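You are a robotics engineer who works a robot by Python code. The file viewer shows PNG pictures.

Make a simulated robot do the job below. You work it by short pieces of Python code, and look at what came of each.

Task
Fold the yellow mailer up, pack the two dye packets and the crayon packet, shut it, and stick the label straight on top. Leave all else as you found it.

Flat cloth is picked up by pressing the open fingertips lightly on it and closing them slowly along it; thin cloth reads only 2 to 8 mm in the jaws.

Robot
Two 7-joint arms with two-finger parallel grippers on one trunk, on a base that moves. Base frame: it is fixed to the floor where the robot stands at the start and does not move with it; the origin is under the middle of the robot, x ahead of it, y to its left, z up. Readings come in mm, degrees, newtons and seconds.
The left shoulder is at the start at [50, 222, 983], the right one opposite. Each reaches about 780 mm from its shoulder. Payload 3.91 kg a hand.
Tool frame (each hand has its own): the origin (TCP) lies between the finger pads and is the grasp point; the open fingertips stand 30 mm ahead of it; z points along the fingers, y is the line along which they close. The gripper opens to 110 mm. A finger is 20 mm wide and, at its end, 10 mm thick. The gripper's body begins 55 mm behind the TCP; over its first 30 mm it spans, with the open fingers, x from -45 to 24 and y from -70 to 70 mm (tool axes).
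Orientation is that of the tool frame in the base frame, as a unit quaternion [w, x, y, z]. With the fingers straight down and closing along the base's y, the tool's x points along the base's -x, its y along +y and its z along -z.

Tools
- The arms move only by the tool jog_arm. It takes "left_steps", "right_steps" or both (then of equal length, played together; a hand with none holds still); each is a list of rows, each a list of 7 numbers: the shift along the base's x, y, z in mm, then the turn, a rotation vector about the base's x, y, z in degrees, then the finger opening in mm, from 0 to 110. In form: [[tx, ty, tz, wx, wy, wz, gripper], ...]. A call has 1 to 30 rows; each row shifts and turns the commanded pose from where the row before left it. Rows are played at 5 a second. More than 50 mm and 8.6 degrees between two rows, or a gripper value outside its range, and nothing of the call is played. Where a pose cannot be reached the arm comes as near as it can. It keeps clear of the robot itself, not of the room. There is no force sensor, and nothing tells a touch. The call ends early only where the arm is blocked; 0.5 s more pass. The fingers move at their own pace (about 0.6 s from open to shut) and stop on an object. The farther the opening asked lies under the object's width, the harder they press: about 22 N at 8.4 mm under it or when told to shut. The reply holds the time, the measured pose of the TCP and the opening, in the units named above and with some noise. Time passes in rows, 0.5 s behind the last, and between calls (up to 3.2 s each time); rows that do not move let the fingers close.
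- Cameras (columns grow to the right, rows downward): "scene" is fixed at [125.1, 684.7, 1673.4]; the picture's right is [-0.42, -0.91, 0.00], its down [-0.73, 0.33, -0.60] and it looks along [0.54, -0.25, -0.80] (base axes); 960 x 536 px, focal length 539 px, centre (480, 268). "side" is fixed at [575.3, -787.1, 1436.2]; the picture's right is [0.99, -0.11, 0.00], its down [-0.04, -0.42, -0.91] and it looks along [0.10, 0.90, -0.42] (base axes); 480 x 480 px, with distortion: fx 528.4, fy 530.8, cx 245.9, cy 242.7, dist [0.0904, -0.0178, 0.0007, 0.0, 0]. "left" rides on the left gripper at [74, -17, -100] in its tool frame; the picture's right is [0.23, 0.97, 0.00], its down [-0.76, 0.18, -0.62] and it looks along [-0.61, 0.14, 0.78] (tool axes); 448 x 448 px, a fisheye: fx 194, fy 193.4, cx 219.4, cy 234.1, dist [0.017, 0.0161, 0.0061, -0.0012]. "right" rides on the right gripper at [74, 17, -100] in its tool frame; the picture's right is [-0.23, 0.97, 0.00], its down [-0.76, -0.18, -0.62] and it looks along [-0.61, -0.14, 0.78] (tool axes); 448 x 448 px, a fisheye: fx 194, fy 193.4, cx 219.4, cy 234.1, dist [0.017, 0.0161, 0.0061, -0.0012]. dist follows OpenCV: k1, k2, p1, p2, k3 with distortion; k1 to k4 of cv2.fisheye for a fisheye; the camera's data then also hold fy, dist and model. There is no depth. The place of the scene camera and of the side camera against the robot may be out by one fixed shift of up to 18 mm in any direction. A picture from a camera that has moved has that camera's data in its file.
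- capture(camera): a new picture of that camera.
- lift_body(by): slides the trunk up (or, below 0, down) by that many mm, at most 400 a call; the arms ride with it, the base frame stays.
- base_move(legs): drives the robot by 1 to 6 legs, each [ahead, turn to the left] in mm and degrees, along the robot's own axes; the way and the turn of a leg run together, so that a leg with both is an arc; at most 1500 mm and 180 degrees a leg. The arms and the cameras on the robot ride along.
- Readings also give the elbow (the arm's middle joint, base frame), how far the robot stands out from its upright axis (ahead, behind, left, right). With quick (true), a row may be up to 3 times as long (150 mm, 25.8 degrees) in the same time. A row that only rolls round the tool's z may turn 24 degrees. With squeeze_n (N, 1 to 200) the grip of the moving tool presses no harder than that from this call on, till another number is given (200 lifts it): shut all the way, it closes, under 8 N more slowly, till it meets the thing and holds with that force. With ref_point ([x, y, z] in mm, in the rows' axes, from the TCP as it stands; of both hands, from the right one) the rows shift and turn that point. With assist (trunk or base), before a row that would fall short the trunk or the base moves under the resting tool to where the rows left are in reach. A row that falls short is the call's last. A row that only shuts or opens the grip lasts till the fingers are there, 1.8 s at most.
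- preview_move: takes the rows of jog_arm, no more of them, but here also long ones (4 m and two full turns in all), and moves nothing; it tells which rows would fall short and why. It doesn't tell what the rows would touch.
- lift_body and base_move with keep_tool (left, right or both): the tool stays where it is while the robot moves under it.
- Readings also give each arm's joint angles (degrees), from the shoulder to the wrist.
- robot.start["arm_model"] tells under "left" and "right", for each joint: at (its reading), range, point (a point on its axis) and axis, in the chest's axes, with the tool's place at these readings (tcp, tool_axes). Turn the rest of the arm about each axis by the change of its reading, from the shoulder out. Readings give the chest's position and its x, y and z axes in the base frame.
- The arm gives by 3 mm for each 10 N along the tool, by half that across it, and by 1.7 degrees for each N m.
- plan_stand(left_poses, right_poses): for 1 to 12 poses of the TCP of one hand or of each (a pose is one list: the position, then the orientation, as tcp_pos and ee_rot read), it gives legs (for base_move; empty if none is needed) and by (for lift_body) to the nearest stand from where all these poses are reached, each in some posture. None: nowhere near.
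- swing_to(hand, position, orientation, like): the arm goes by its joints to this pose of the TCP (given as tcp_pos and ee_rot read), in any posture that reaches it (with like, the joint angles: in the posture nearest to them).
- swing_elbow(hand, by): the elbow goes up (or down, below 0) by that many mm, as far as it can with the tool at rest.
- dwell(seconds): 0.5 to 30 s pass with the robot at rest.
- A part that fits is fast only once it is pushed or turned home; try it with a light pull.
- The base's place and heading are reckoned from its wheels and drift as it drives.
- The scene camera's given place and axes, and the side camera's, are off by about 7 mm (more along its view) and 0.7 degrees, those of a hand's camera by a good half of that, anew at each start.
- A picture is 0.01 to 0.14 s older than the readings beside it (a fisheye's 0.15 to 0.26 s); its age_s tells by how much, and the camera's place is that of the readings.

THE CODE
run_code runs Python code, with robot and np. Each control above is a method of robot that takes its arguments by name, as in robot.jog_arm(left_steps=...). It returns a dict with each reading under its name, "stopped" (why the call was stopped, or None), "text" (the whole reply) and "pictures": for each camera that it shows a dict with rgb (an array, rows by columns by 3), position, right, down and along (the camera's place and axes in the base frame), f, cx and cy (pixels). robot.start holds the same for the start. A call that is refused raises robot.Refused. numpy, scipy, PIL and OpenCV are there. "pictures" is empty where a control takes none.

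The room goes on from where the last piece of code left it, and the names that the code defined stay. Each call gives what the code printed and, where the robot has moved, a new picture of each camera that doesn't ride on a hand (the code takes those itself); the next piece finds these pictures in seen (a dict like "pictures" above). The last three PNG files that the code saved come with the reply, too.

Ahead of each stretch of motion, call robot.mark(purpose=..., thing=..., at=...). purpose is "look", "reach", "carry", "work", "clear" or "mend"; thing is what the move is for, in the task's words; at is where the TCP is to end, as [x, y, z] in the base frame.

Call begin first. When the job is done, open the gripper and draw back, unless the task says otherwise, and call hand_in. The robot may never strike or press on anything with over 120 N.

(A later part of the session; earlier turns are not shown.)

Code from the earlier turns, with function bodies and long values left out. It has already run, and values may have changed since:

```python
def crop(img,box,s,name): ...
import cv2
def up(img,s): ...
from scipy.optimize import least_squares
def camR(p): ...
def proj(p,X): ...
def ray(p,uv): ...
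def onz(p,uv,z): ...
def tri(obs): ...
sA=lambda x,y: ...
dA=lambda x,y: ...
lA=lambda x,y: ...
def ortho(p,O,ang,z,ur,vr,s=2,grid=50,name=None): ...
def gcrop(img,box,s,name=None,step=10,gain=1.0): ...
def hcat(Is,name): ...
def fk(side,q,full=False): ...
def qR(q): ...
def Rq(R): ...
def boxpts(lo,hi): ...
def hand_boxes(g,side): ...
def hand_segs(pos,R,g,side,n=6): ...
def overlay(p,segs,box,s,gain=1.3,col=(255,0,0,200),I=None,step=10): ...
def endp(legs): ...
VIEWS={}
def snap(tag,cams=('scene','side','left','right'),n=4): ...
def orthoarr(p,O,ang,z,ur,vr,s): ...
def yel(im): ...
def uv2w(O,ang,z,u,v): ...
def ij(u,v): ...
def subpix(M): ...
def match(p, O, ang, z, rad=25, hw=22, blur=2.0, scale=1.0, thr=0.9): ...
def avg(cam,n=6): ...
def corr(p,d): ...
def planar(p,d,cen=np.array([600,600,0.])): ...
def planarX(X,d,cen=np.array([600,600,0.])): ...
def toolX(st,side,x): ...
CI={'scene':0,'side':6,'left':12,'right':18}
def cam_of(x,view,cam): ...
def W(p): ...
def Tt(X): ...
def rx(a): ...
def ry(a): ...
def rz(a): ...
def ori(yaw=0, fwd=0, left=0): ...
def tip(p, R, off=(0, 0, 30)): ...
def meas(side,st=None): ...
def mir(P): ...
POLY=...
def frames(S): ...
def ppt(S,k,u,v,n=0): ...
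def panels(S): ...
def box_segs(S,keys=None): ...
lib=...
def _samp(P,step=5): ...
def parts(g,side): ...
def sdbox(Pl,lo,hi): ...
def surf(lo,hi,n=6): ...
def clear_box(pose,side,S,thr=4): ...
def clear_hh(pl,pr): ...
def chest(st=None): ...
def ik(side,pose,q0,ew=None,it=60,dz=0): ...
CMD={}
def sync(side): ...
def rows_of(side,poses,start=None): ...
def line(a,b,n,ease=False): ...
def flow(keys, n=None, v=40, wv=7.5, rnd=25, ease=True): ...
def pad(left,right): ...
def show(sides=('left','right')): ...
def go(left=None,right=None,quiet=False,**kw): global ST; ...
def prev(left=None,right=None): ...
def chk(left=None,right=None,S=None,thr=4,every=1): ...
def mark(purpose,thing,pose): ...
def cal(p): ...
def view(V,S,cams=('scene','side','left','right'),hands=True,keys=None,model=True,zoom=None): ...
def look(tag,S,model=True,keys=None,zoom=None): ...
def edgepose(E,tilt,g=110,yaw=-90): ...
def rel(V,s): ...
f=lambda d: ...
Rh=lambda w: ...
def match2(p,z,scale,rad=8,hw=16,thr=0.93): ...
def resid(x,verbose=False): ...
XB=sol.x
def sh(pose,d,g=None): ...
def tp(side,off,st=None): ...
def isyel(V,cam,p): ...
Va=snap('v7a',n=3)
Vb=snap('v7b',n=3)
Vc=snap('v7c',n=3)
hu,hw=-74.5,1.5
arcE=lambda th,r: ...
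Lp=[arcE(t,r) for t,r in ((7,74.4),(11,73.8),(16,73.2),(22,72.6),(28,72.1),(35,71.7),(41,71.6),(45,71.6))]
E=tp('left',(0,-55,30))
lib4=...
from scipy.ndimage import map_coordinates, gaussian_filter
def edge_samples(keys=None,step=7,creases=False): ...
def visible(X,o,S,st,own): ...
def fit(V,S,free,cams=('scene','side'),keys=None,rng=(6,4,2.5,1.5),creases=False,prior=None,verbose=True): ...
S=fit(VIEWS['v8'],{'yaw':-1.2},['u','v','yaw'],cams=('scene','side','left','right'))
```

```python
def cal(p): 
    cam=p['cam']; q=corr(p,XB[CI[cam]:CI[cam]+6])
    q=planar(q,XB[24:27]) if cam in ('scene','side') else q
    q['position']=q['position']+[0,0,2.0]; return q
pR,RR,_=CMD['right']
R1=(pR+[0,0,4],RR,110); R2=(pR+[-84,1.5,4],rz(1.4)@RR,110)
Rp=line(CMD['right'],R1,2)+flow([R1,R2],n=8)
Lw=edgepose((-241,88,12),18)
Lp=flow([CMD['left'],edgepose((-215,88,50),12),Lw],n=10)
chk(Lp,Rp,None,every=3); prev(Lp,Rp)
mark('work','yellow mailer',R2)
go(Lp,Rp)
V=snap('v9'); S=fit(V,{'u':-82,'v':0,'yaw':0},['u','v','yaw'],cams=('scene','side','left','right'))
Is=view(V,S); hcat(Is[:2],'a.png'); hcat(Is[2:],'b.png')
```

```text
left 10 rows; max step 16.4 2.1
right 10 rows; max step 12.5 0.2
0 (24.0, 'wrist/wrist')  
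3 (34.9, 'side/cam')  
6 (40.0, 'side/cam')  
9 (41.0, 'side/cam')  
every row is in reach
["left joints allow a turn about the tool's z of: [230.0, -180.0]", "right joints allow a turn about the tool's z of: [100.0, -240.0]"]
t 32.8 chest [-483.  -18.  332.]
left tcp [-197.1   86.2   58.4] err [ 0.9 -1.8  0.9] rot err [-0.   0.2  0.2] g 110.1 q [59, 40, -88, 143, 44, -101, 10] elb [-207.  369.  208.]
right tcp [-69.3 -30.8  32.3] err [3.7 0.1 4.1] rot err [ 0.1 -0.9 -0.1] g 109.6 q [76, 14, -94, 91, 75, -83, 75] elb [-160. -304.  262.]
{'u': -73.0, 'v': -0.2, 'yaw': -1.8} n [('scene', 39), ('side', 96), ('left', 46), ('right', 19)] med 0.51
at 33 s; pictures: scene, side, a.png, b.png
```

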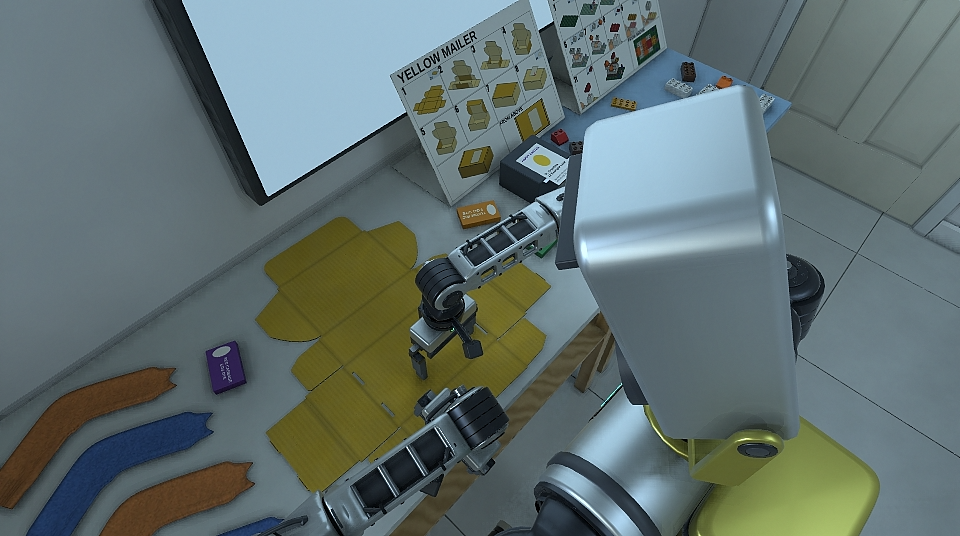

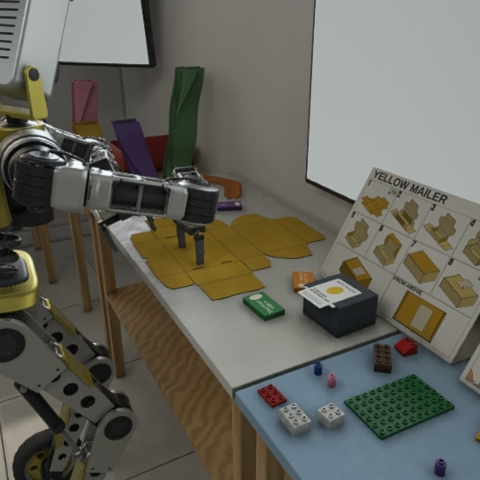

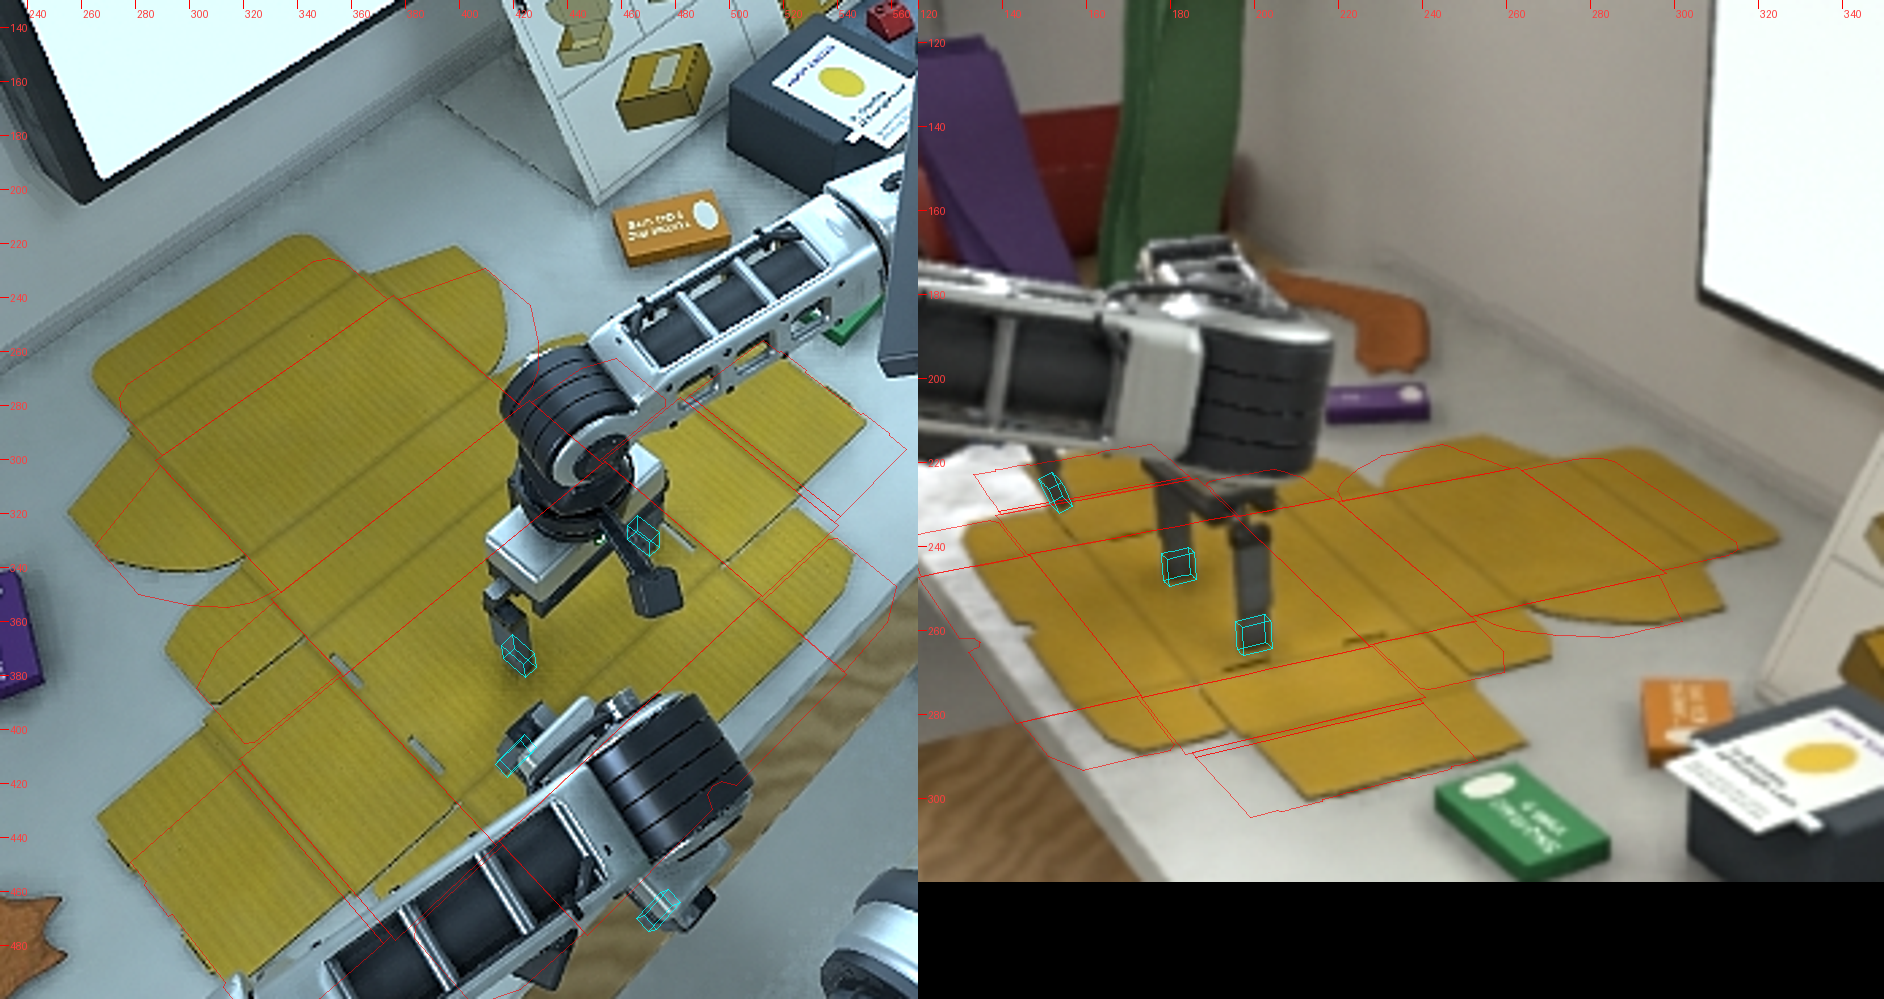

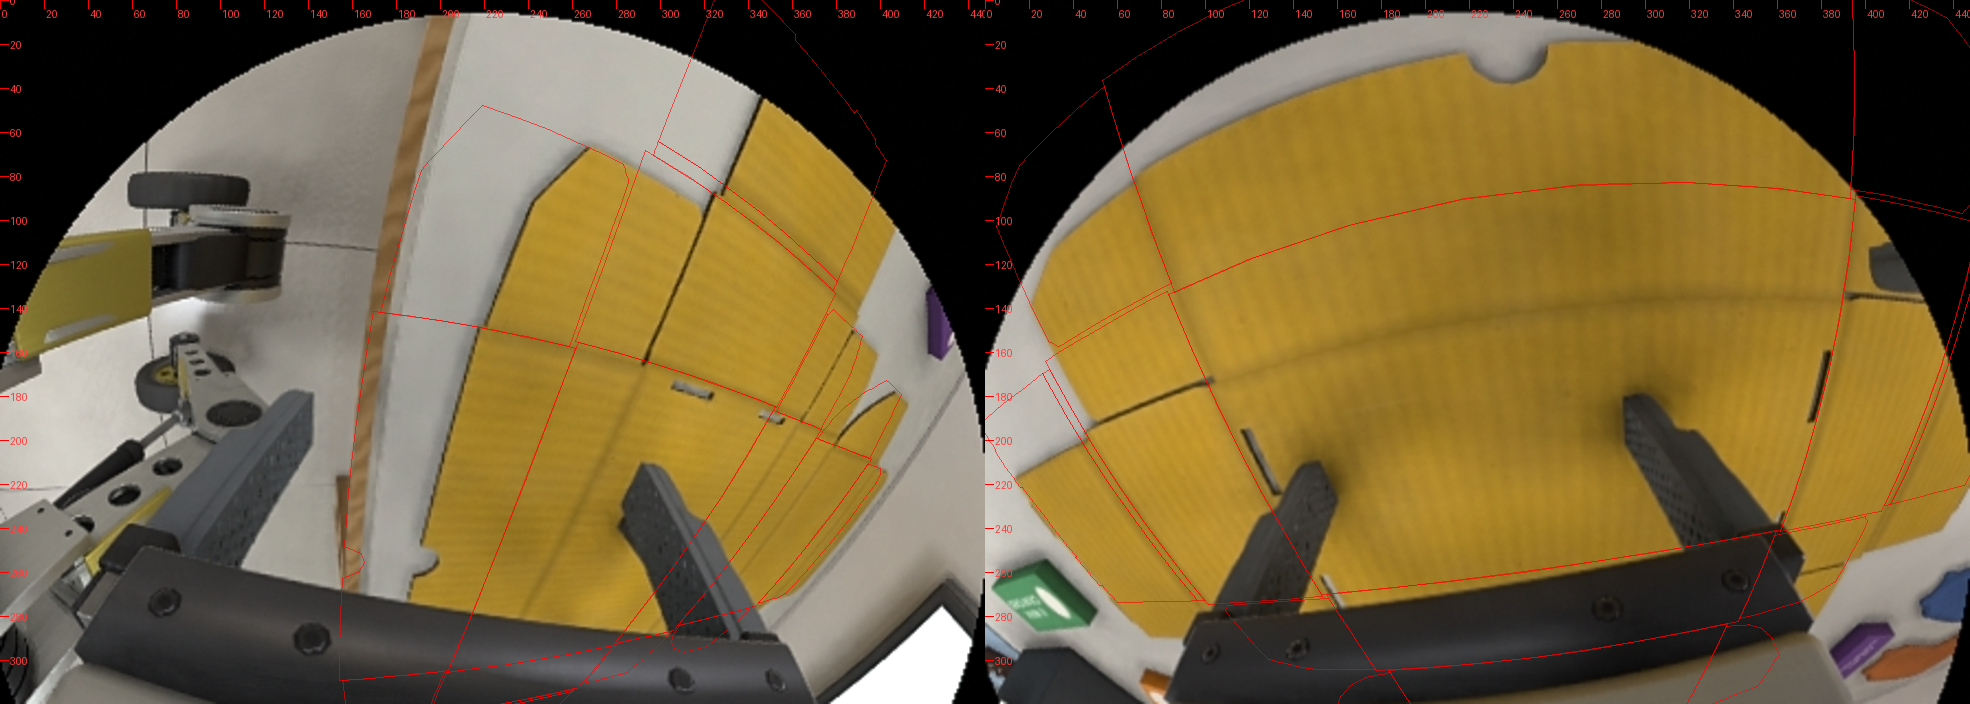

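```python
S=fit(V,{'u':-38,'v':0,'yaw':-1.5},['u','v','yaw'],cams=('scene','side','left','right'))
pR,RR,_=CMD['right']; RR=ori()
u0=S['u']+58
Rq_=lambda u,w:(tip((u,-30,w),RR),RR,110)
Rp=flow([CMD['right'],Rq_(pR[0]+4,12),Rq_(u0,12),Rq_(u0,-3)],n=7,rnd=8)
Rp+=flow([Rp[-1],Rq_(u0-84,-3)],n=9)
mark('work','yellow mailer',Rp[-1])
Lp=line(CMD['left'],edgepose((-238,100,12),13),6)
go(Lp,Rp)
V=snap('v10')
for u in (-65,-75,-85): Sx=fit(V,{'u':u,'v':0,'yaw':-1.5},['u','v','yaw'],cams=('scene','side','left','right'))
Is=view(V,Sx); hcat(Is[:2],'a.png'); hcat(Is[2:],'b.png')
```

```text
{'u': -36.0, 'v': -0.5, 'yaw': -2.1} n [('scene', 208), ('side', 285), ('left', 175), ('right', 94)] med 0.29
["left joints allow a turn about the tool's z of: [210.0, -180.0]", "right joints allow a turn about the tool's z of: [100.0, -240.0]"]
t 36.4 chest [-483.  -17.  333.]
left tcp [-191.1  100.6   53.5] err [ 0.1  0.6 -0.1] rot err [ 0.2 -0.3 -0. ] g 110.1 q [61, 44, -87, 140, 50, -97, 6] elb [-214.  386.  222.]
right tcp [-59.5 -28.8  33.5] err [2.5 1.2 6.5] rot err [-0.1 -0.3 -0.1] g 109.6 q [77, 12, -94, 88, 77, -83, 74] elb [-158. -296.  264.]
{'u': -80.5, 'v': 1.0, 'yaw': -2.6} n [('scene', 212), ('side', 287), ('left', 159), ('right', 75)] med 0.28
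{'u': -80.5, 'v': 1.0, 'yaw': -2.6} n [('scene', 212), ('side', 287), ('left', 159), ('right', 75)] med 0.28
{'u': -80.5, 'v': 1.0, 'yaw': -2.6} n [('scene', 212), ('side', 287), ('left', 159), ('right', 74)] med 0.28
at 36 s; pictures: scene, side, a.png, b.png
```

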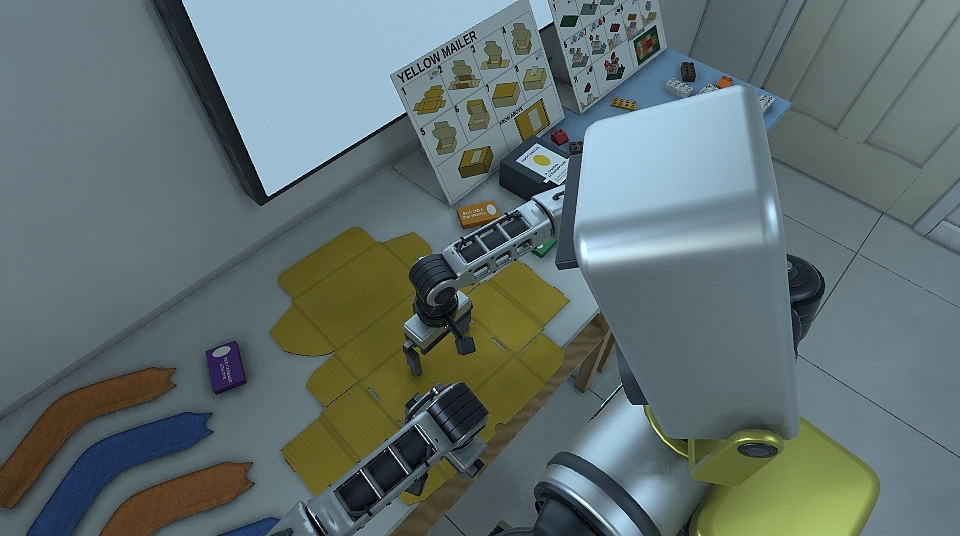

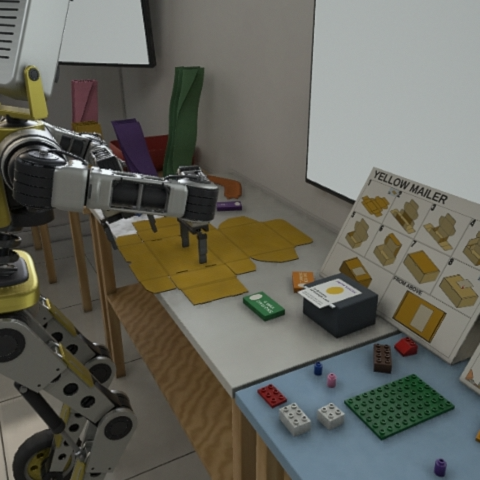

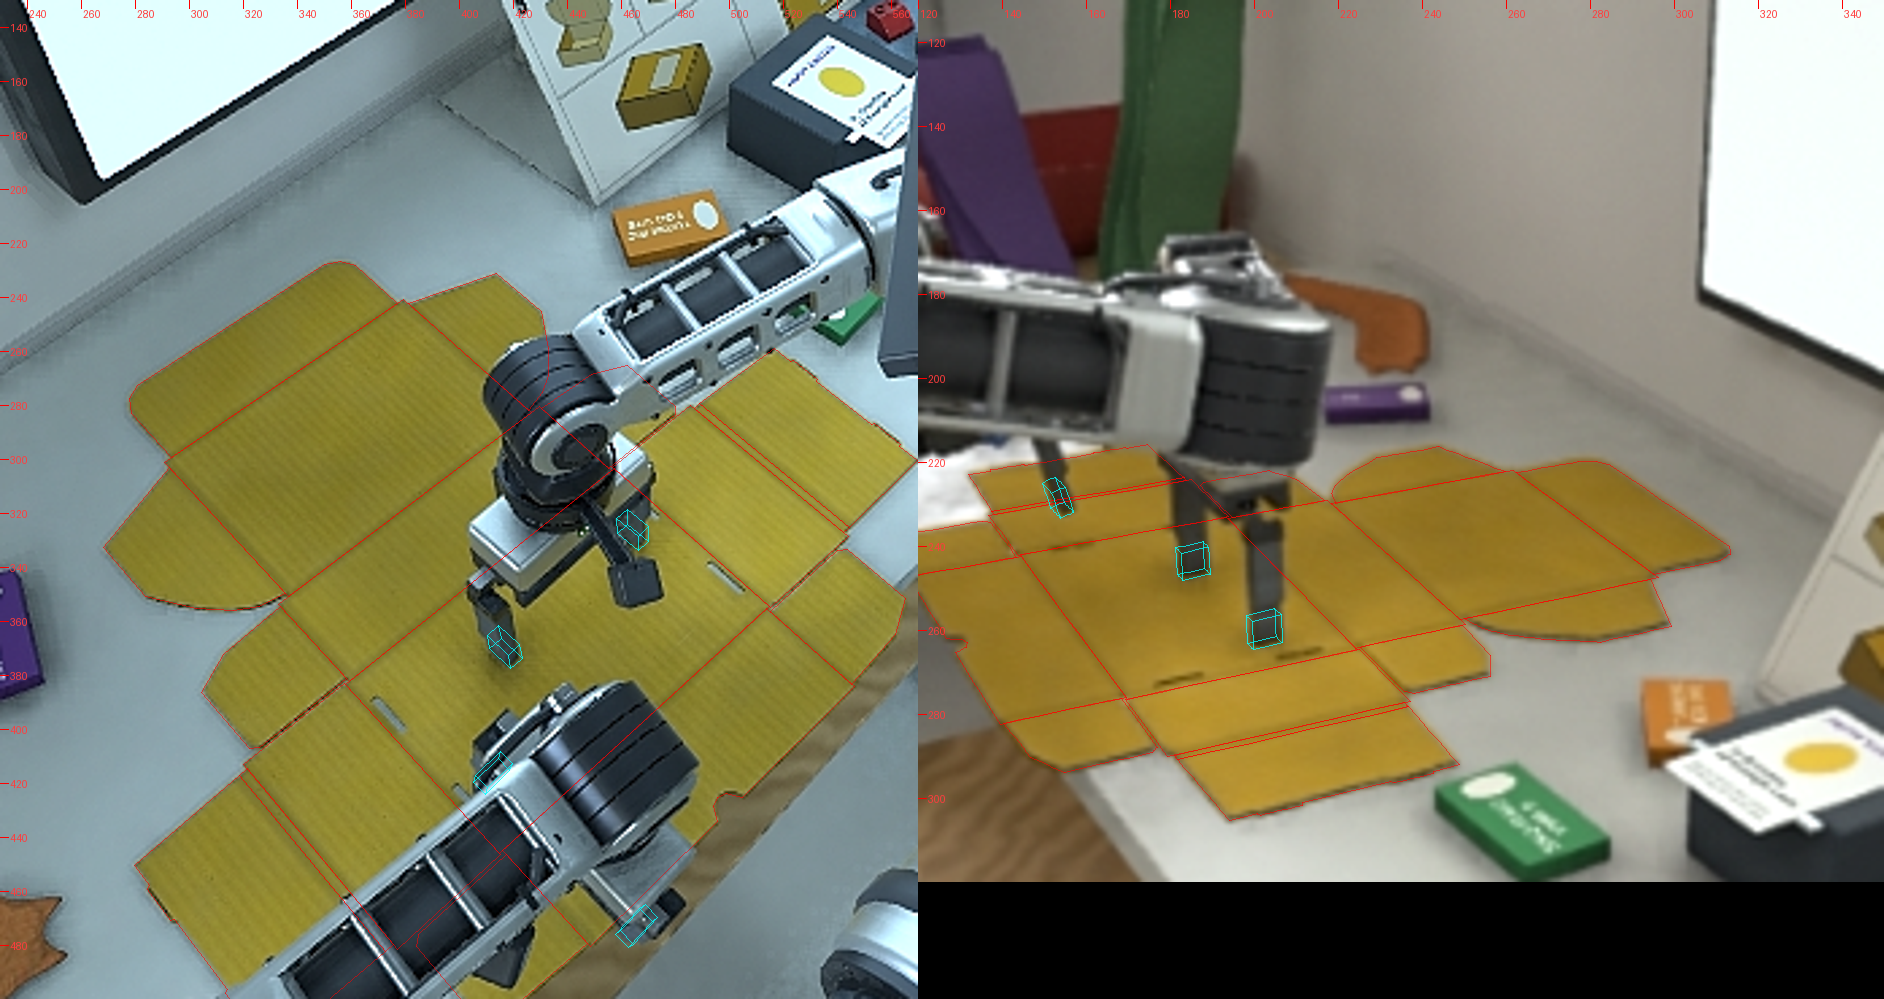

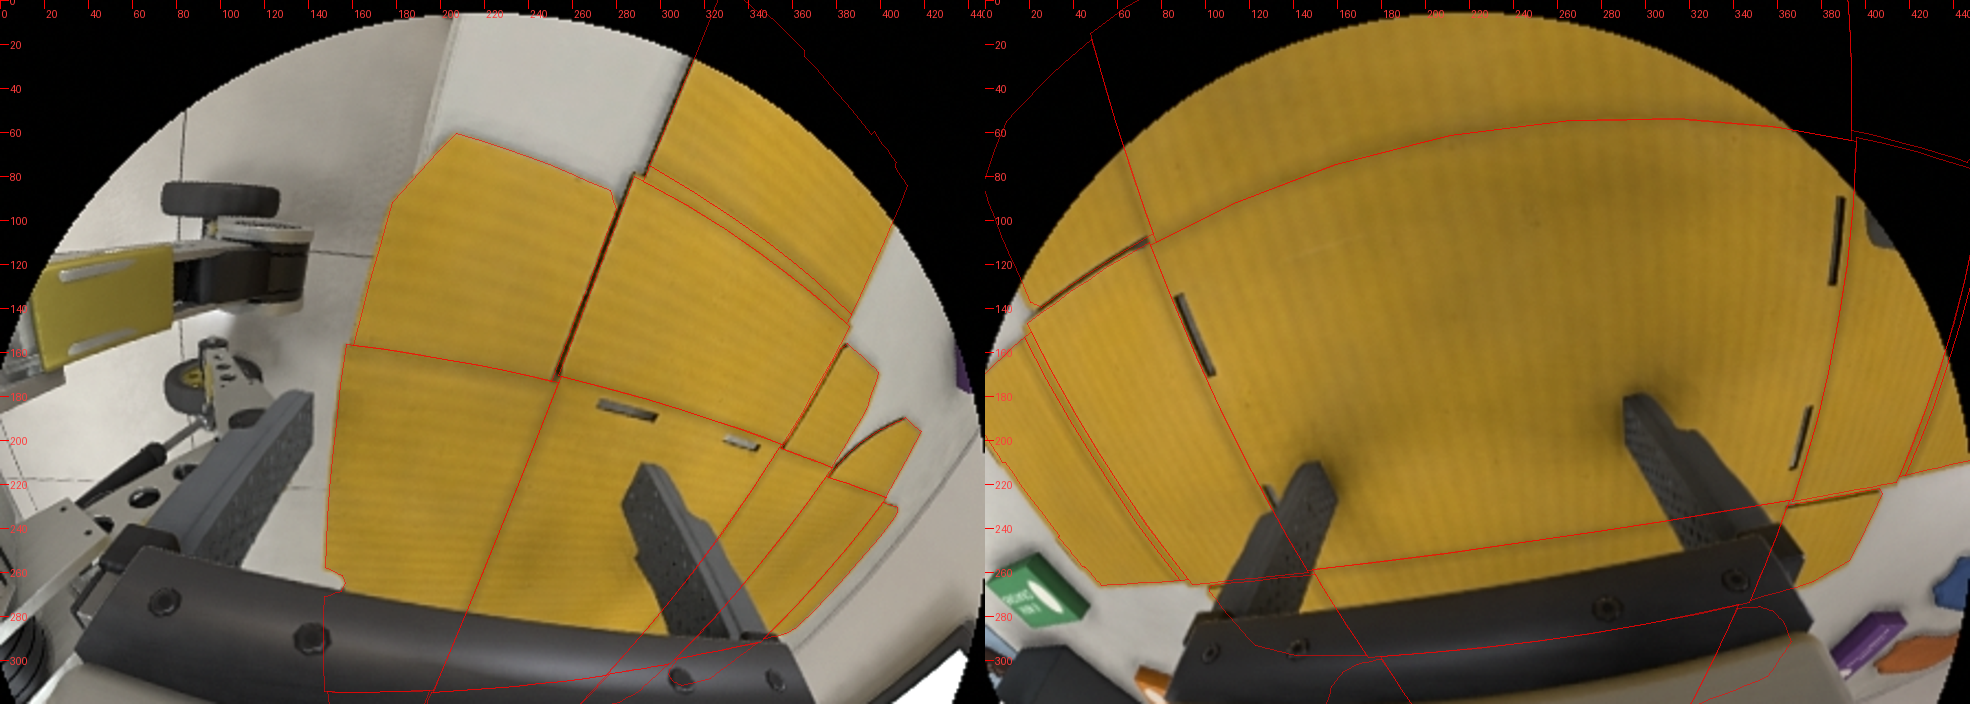

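```python
S=Sx
def Bf(pose,S_=None):
    S_=S_ or S; R=rz(S_.get('yaw',0)); return (R@pose[0]+[S_.get('u',0),S_.get('v',0),0],R@pose[1],pose[2])
def Bi(pose,S_=None):
    S_=S_ or S; R=rz(S_.get('yaw',0)); return (R.T@(pose[0]-[S_.get('u',0),S_.get('v',0),0]),R.T@pose[1],pose[2])
sn=lambda a:np.sin(np.radians(a)); cs=lambda a:np.cos(np.radians(a))
def fE(th,s,tau=14,v=93):
    C=np.array([-76.3-78*cs(th)-1.3*sn(th),v,1.3+78*sn(th)-1.3*cs(th)])
    if th>90-tau: E=C+s*np.array([cs(th),0,-sn(th)])
    else: E=C+s*np.array([sn(tau),0,-cs(tau)])
    return Bf(edgepose(E,tau))
Lp=flow([CMD['left'],Bf(edgepose((-160,93,0),14)),Bf(edgepose((-158,93,-17),14)),fE(0,17)],n=5,rnd=5)
ths=[(5,16),(12,15),(20,14),(29,13),(38,13),(47,14),(56,18),(66,23),(76,26),(87,26),(98,26),(108,26),(116,26),(120,26)]
Lp+=[fE(*t) for t in ths]
Ss=[dict(S)]*5+[dict(S,front=t[0]) for t in ths]
chk(Lp,None,Ss,every=2); prev(Lp)
mark('work','yellow mailer front wall',Lp[-1])
if go(Lp):
    V=snap('v11'); S1=fit(V,dict(S,front=120),['u','v','yaw','front'],cams=('scene','side','left','right'))
    Is=view(V,S1); hcat(Is[:2],'a.png'); hcat(Is[2:],'b.png')
```

```text
left 19 rows; max step 13.6 1.5
0 (48.9, 'side/cam') ('L', {}) 
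2 (49.4, 'side/cam') ('L', {}) 
4 (47.3, 'side/cam') ('L', {'tip-/front': -0.4, 'fin-/front': 1.0}) 
6 (46.2, 'side/cam') ('L', {'tip-/front': -0.2, 'fin-/front': 3.1}) 
8 (45.6, 'side/cam') ('L', {'tip-/front': 0.1}) 
10 (44.9, 'side/cam') ('L', {'tip-/front': 0.4}) 
12 (40.5, 'side/wrist') ('L', {'tip-/front': 1.4, 'fin-/front': 0.5}) 
14 (35.0, 'side/wrist') ('L', {'tip-/front': 0.7}) 
16 (33.4, 'side/body') ('L', {'tip-/front': 0.9}) 
18 (28.7, 'side/body') ('L', {'tip-/front': 0.9}) 
every row is in reach
["left joints allow a turn about the tool's z of: [150.0, -170.0]"]
t 40.5 chest [-484.  -17.  333.]
left tcp [-82.6  93.2  90.2] err [-1.1 -0.9  0.8] rot err [-0.1  0.6 -0. ] g 110.1 q [69, 42, -79, 122, 62, -93, -13] elb [-192.  378.  251.]
right tcp [-60.  -29.   33.4] err [2.1 1.  6.4] rot err [-0.1 -0.4 -0.2] g 109.6 q [77, 12, -94, 88, 77, -83, 74] elb [-157. -297.  266.]
{'u': -78.3, 'v': 0.7, 'yaw': -3.7, 'front': 113.9} n [('scene', 185), ('side', 257), ('left', 153), ('right', 93)] med 0.38
at 40 s; pictures: scene, side, a.png, b.png
```

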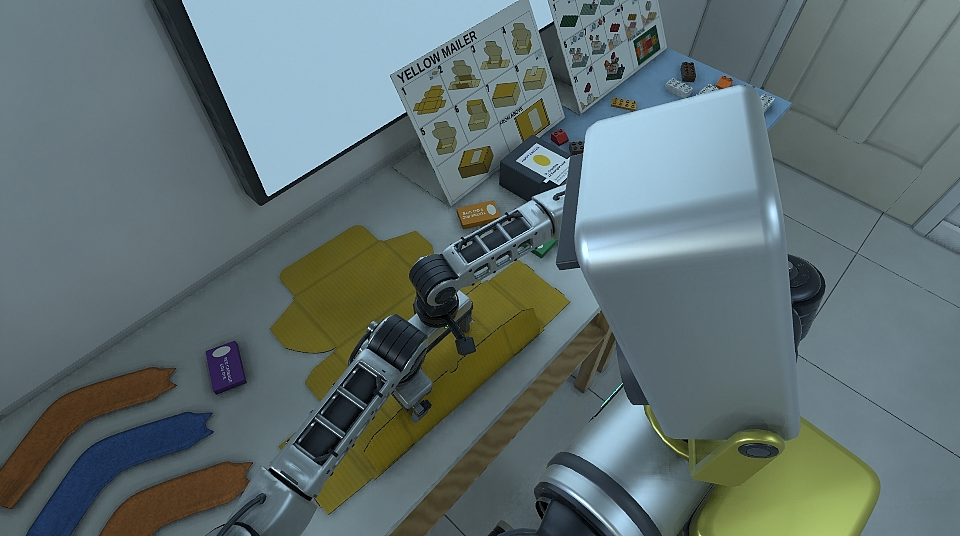

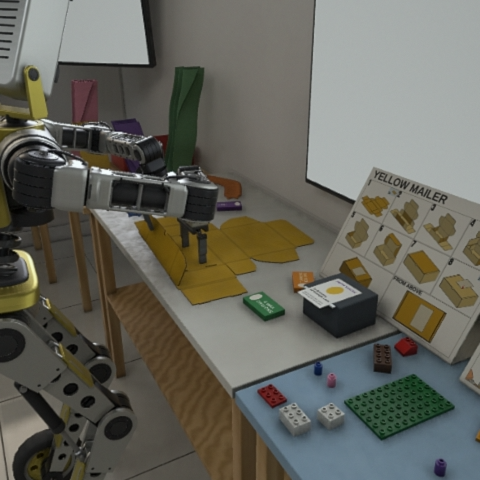

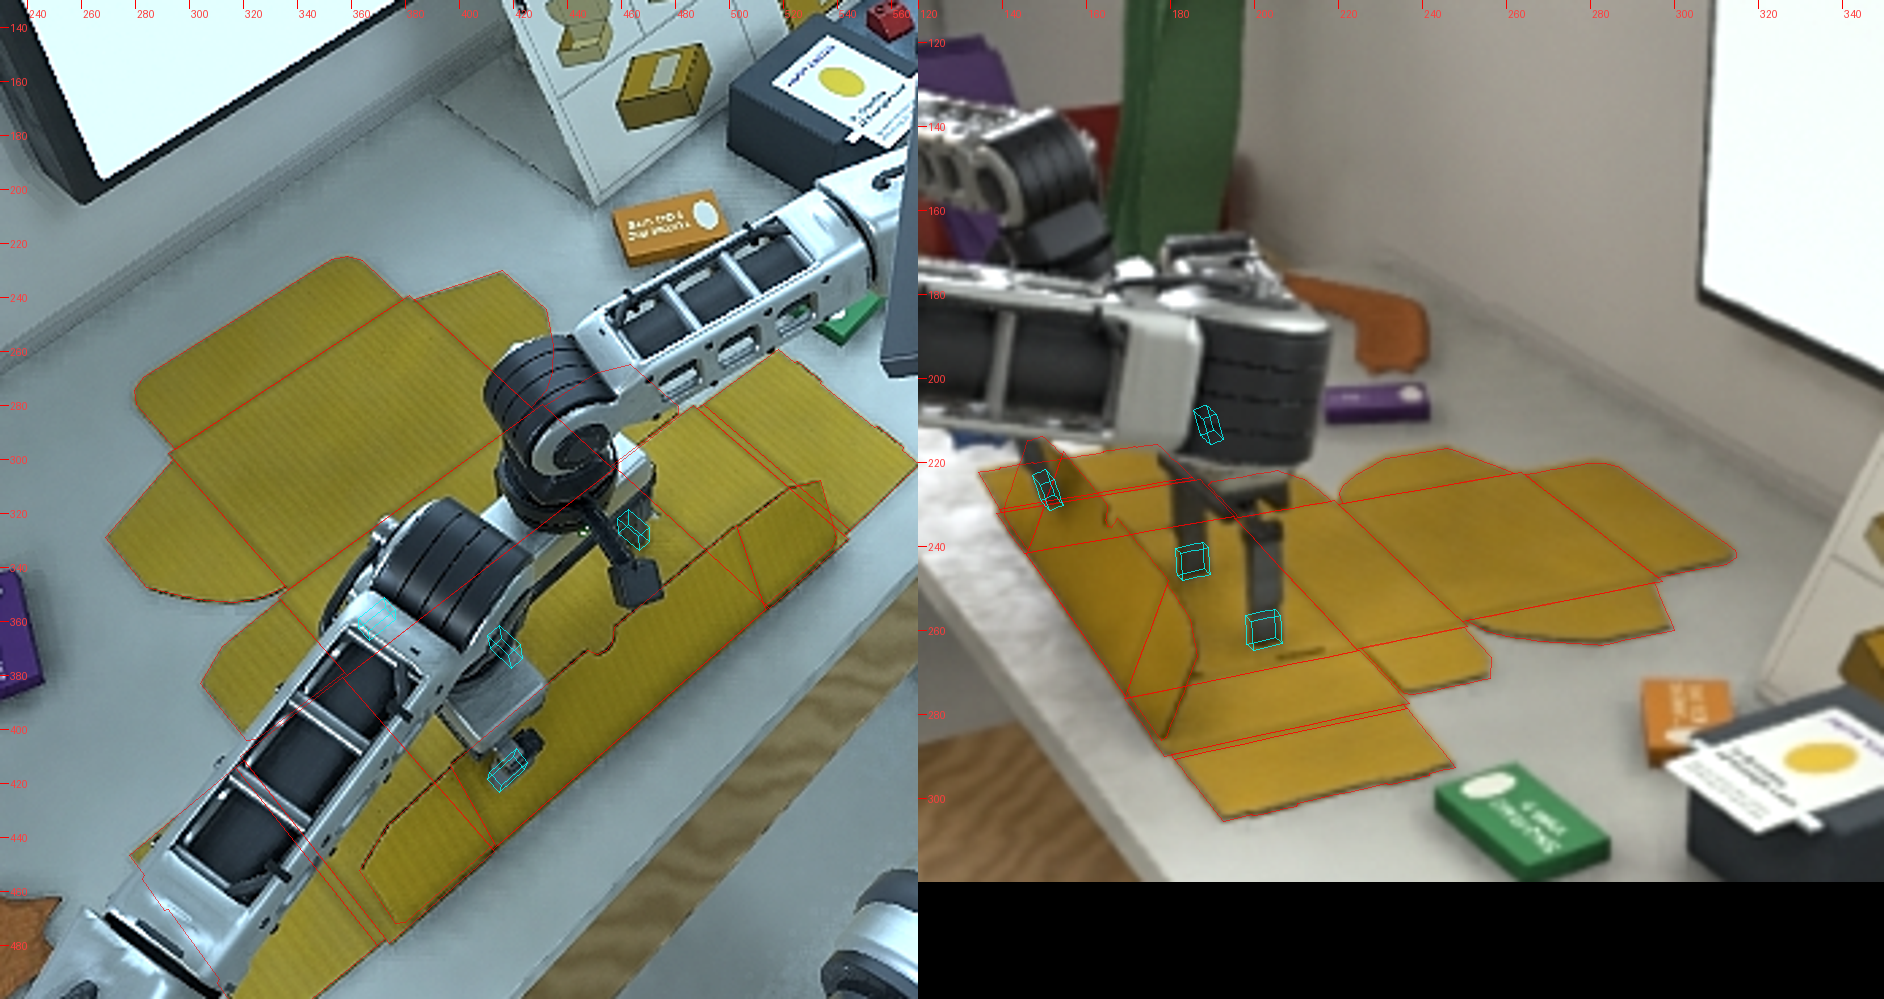

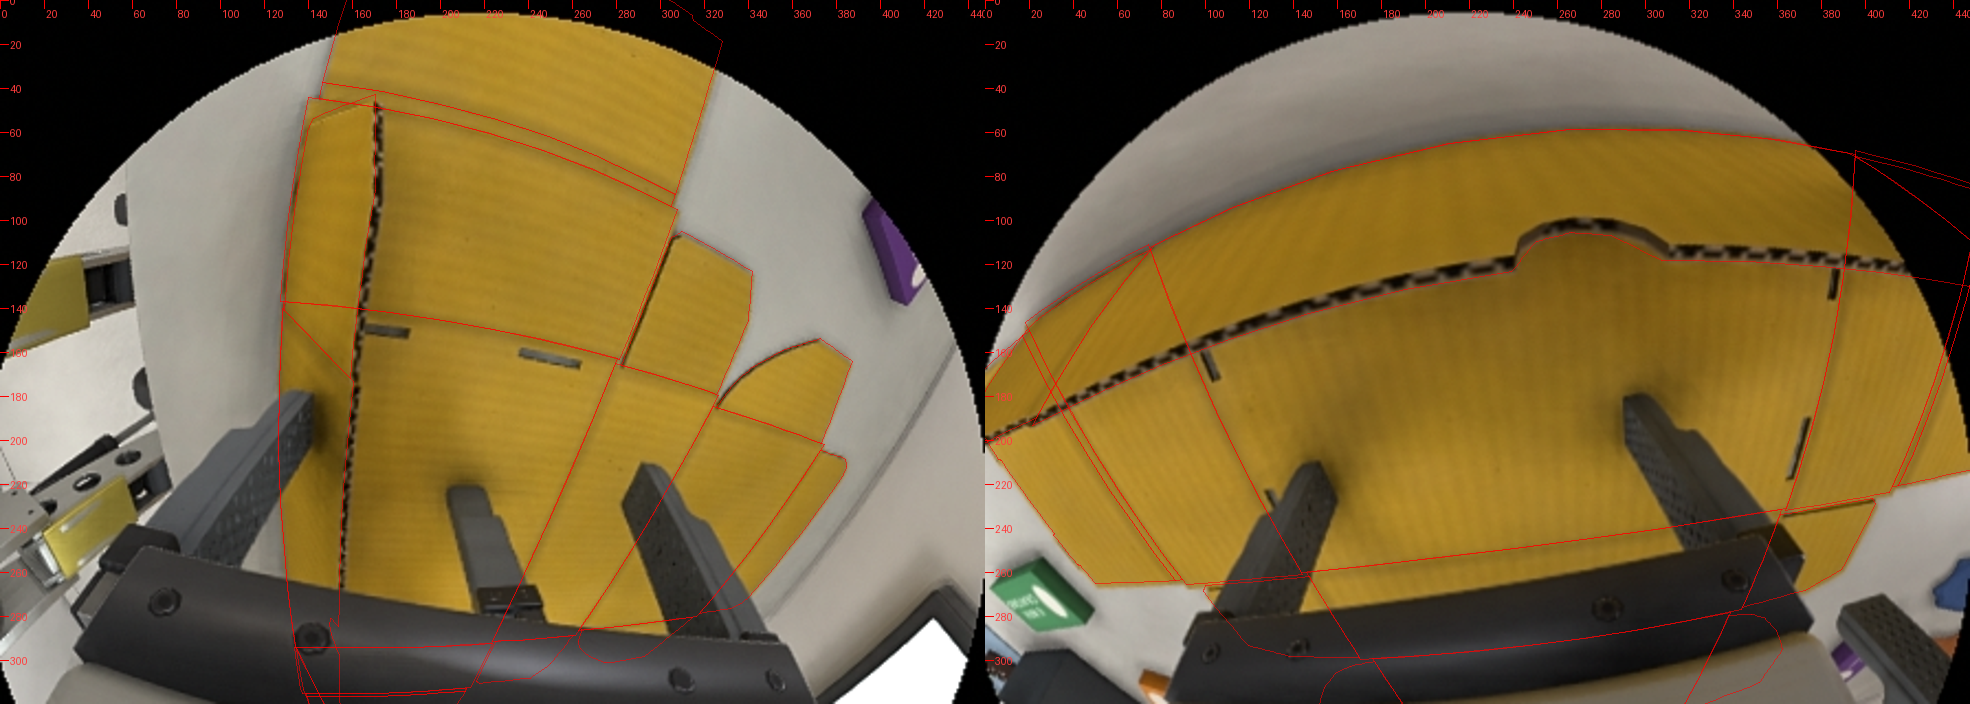

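```python
S=S1
Lp=[fE(t,26) for t in (108,96,83,72,64)]
mark('clear','yellow mailer front wall',Lp[-1])
go(Lp)
V=snap('v12')
for f0 in (65,80,95): S1=fit(V,dict(S,front=f0),['u','v','yaw','front'],cams=('scene','side','left','right'))
Is=view(V,S1,model=False); hcat(Is[:2],'a.png'); hcat(Is[2:],'b.png')
```

```text
["left joints allow a turn about the tool's z of: [180.0, -190.0]"]
t 41.9 chest [-483.  -18.  333.]
left tcp [-131.3   97.2   88.9] err [ 0.2 -0.2  0.9] rot err [-0.1 -0.3  0. ] g 110.1 q [68, 44, -81, 132, 60, -94, -6] elb [-204.  388.  252.]
right tcp [-60.  -29.   33.4] err [2.1 1.  6.4] rot err [-0.1 -0.3 -0.2] g 109.7 q [77, 12, -94, 88, 77, -83, 74] elb [-157. -297.  266.]
{'u': -78.1, 'v': 0.0, 'yaw': -3.5, 'front': 65.9} n [('scene', 205), ('side', 265), ('left', 137), ('right', 59)] med 0.28
{'u': -78.2, 'v': 0.4, 'yaw': -3.6, 'front': 82.4} n [('scene', 172), ('side', 240), ('left', 126), ('right', 53)] med 0.27
{'u': -78.3, 'v': 0.4, 'yaw': -3.6, 'front': 91.4} n [('scene', 165), ('side', 236), ('left', 118), ('right', 51)] med 0.27
at 42 s; pictures: scene, side, a.png, b.png
```

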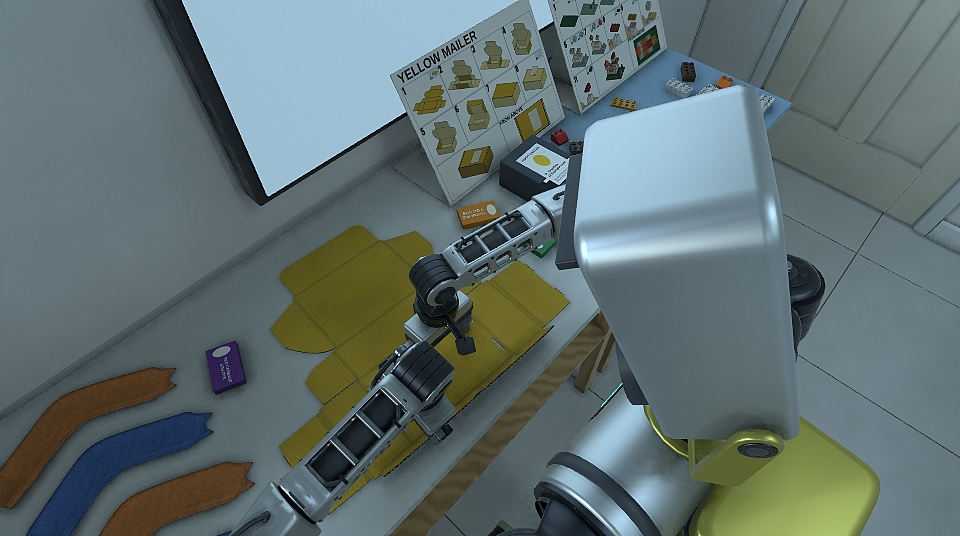

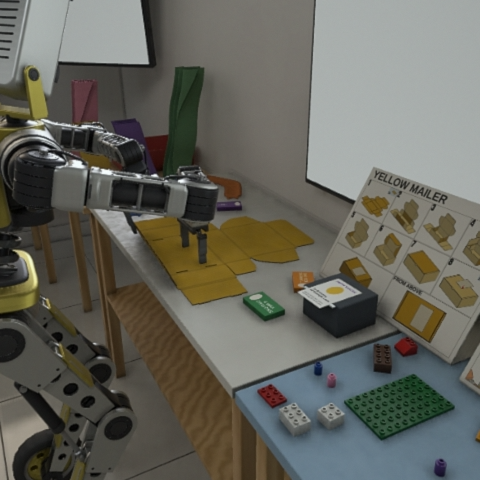

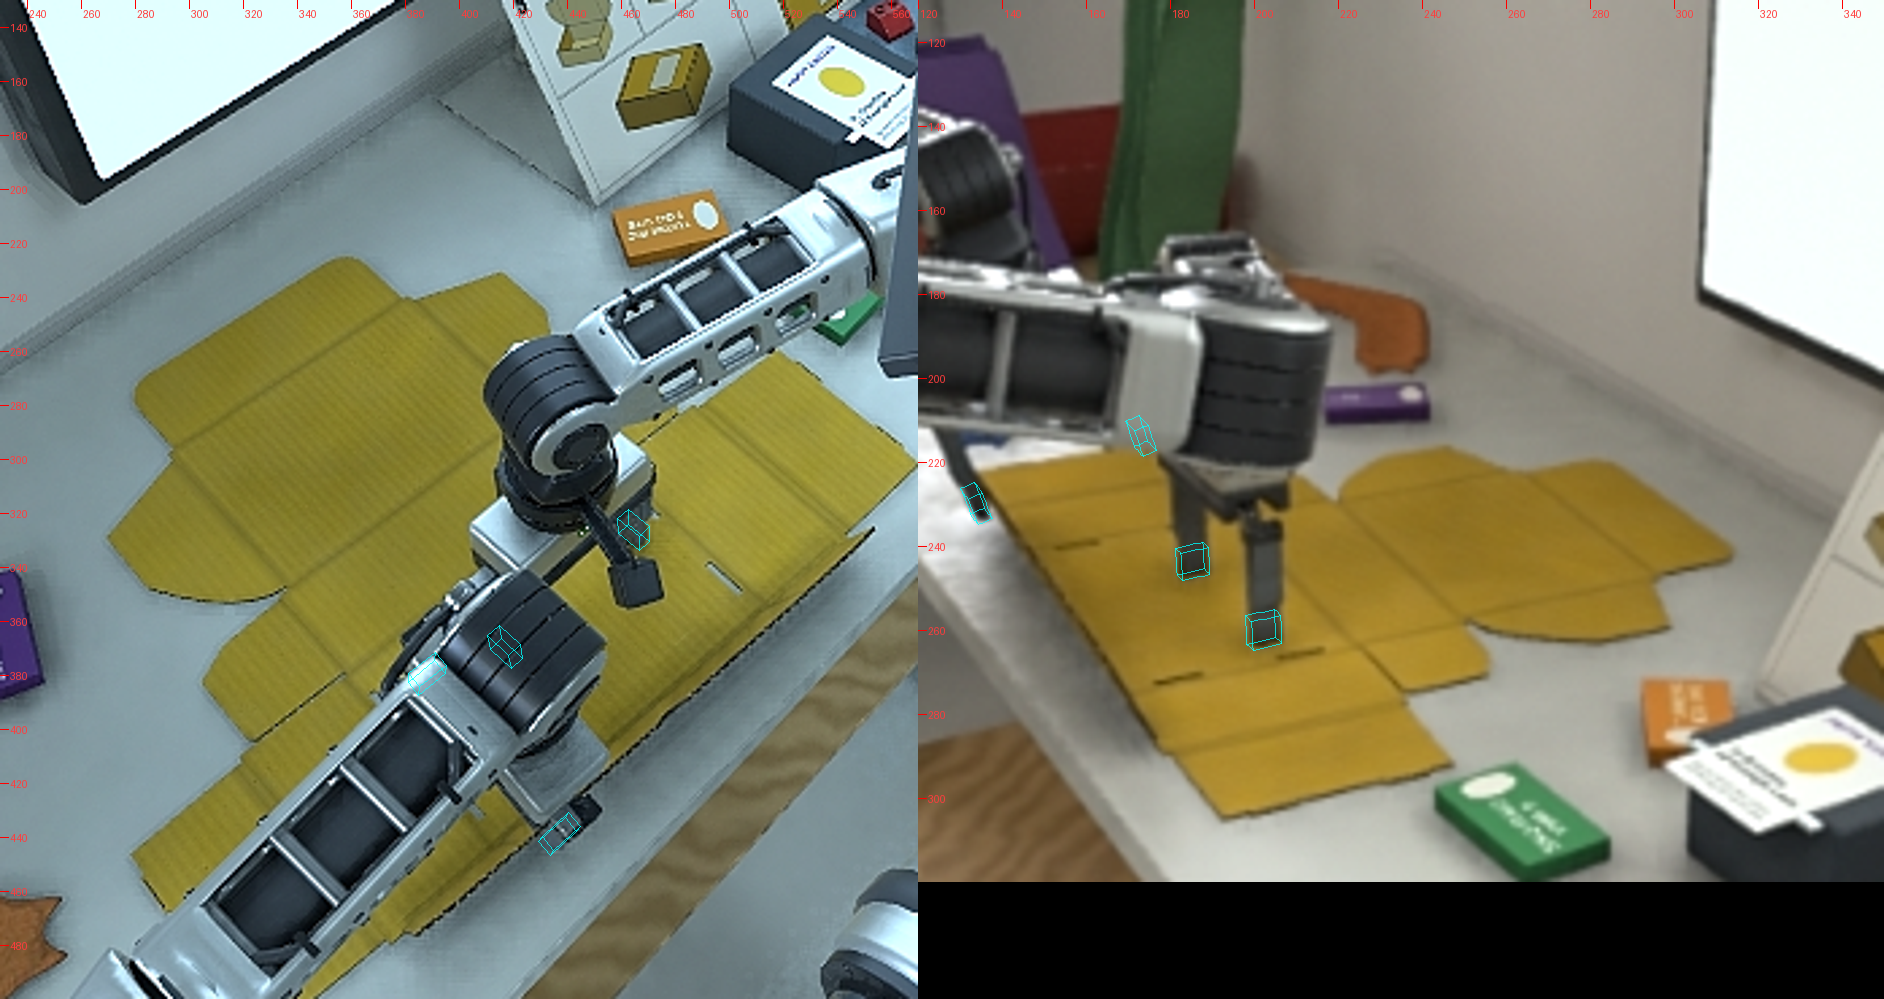

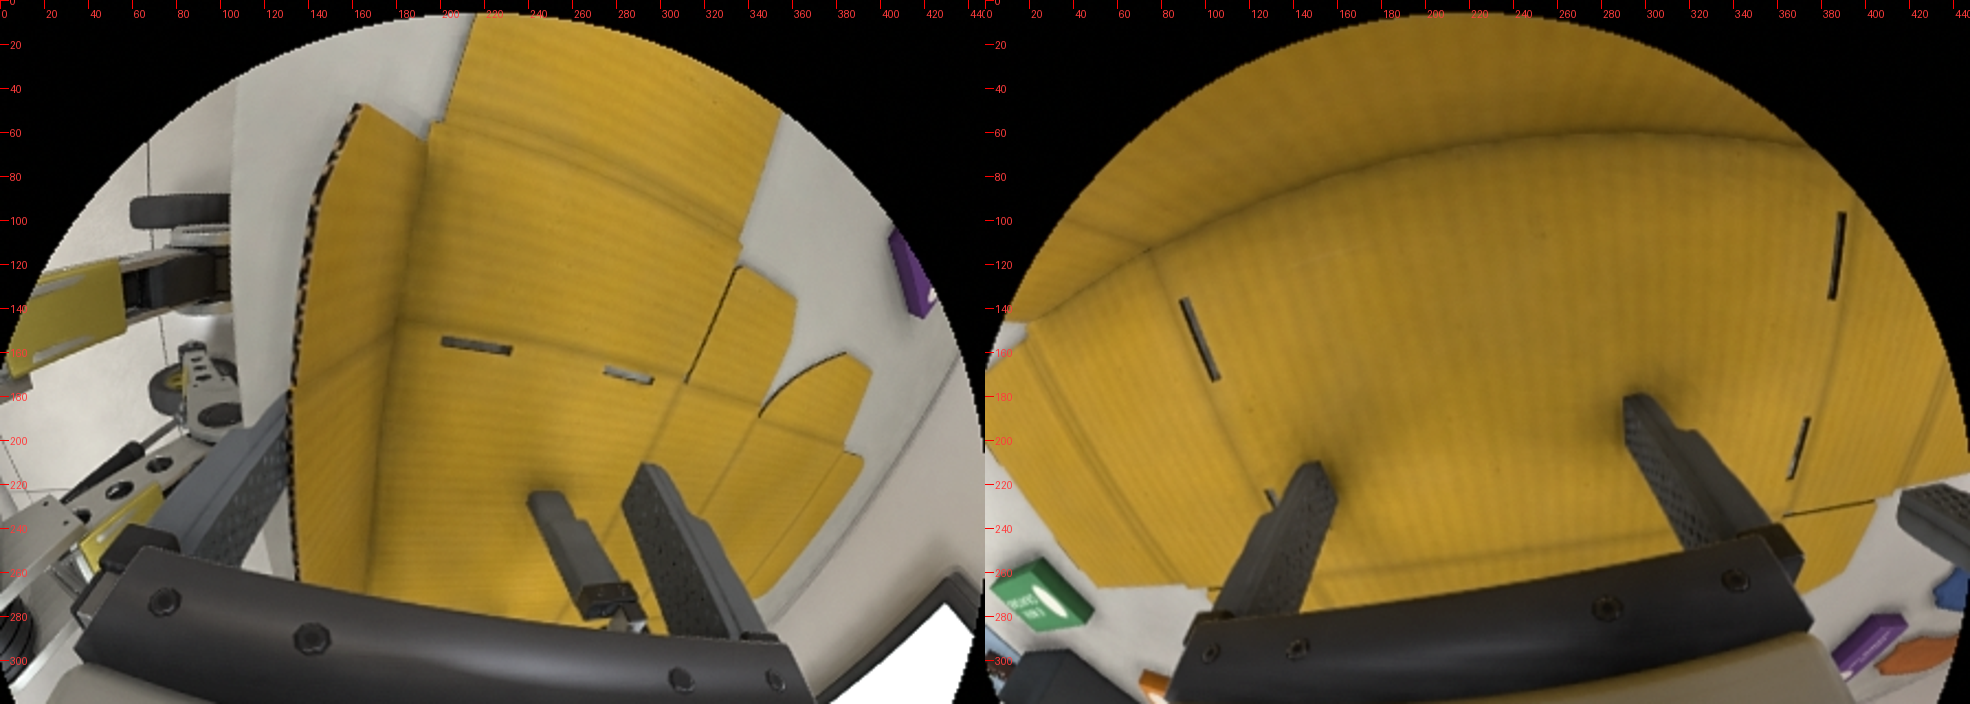

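```python
S=fit(V,dict(S,front=65),['u','v','yaw','front'],cams=('scene','side','left','right'))
Lp=[fE(t,s) for t,s in ((56,24),(46,21),(38,19))]
mark('clear','yellow mailer front wall',Lp[-1])
go(Lp)
V=snap('v13')
for f0 in (40,50,60): S1=fit(V,dict(S,front=f0),['front'],keys=['front','eFL','eFR'],cams=('scene','side','left','right'))
Is=view(V,S1,model=False); hcat([Is[0],Is[2]],'a.png')
```

```text
{'u': -78.1, 'v': 0.0, 'yaw': -3.5, 'front': 65.9} n [('scene', 205), ('side', 265), ('left', 137), ('right', 59)] med 0.28
["left joints allow a turn about the tool's z of: [200.0, -190.0]"]
t 42.9 chest [-483.  -18.  333.]
left tcp [-160.3   97.3   70.8] err [-0.2 -1.  -1.5] rot err [-0.  -0.2 -0.3] g 110.1 q [65, 45, -84, 137, 55, -95, -2] elb [-210.  387.  238.]
right tcp [-60.  -29.   33.4] err [2.1 1.  6.4] rot err [-0.1 -0.3 -0.2] g 109.7 q [77, 12, -94, 88, 77, -83, 74] elb [-157. -297.  266.]
{'front': 41.1} n [('scene', 4), ('side', 29), ('left', 11), ('right', 7)] med 0.66
{'front': 55.4} n [('scene', 30), ('side', 61), ('left', 30), ('right', 7)] med 0.25
{'front': 55.4} n [('scene', 30), ('side', 61), ('left', 30), ('right', 7)] med 0.26
at 43 s; pictures: scene, side, a.png
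```

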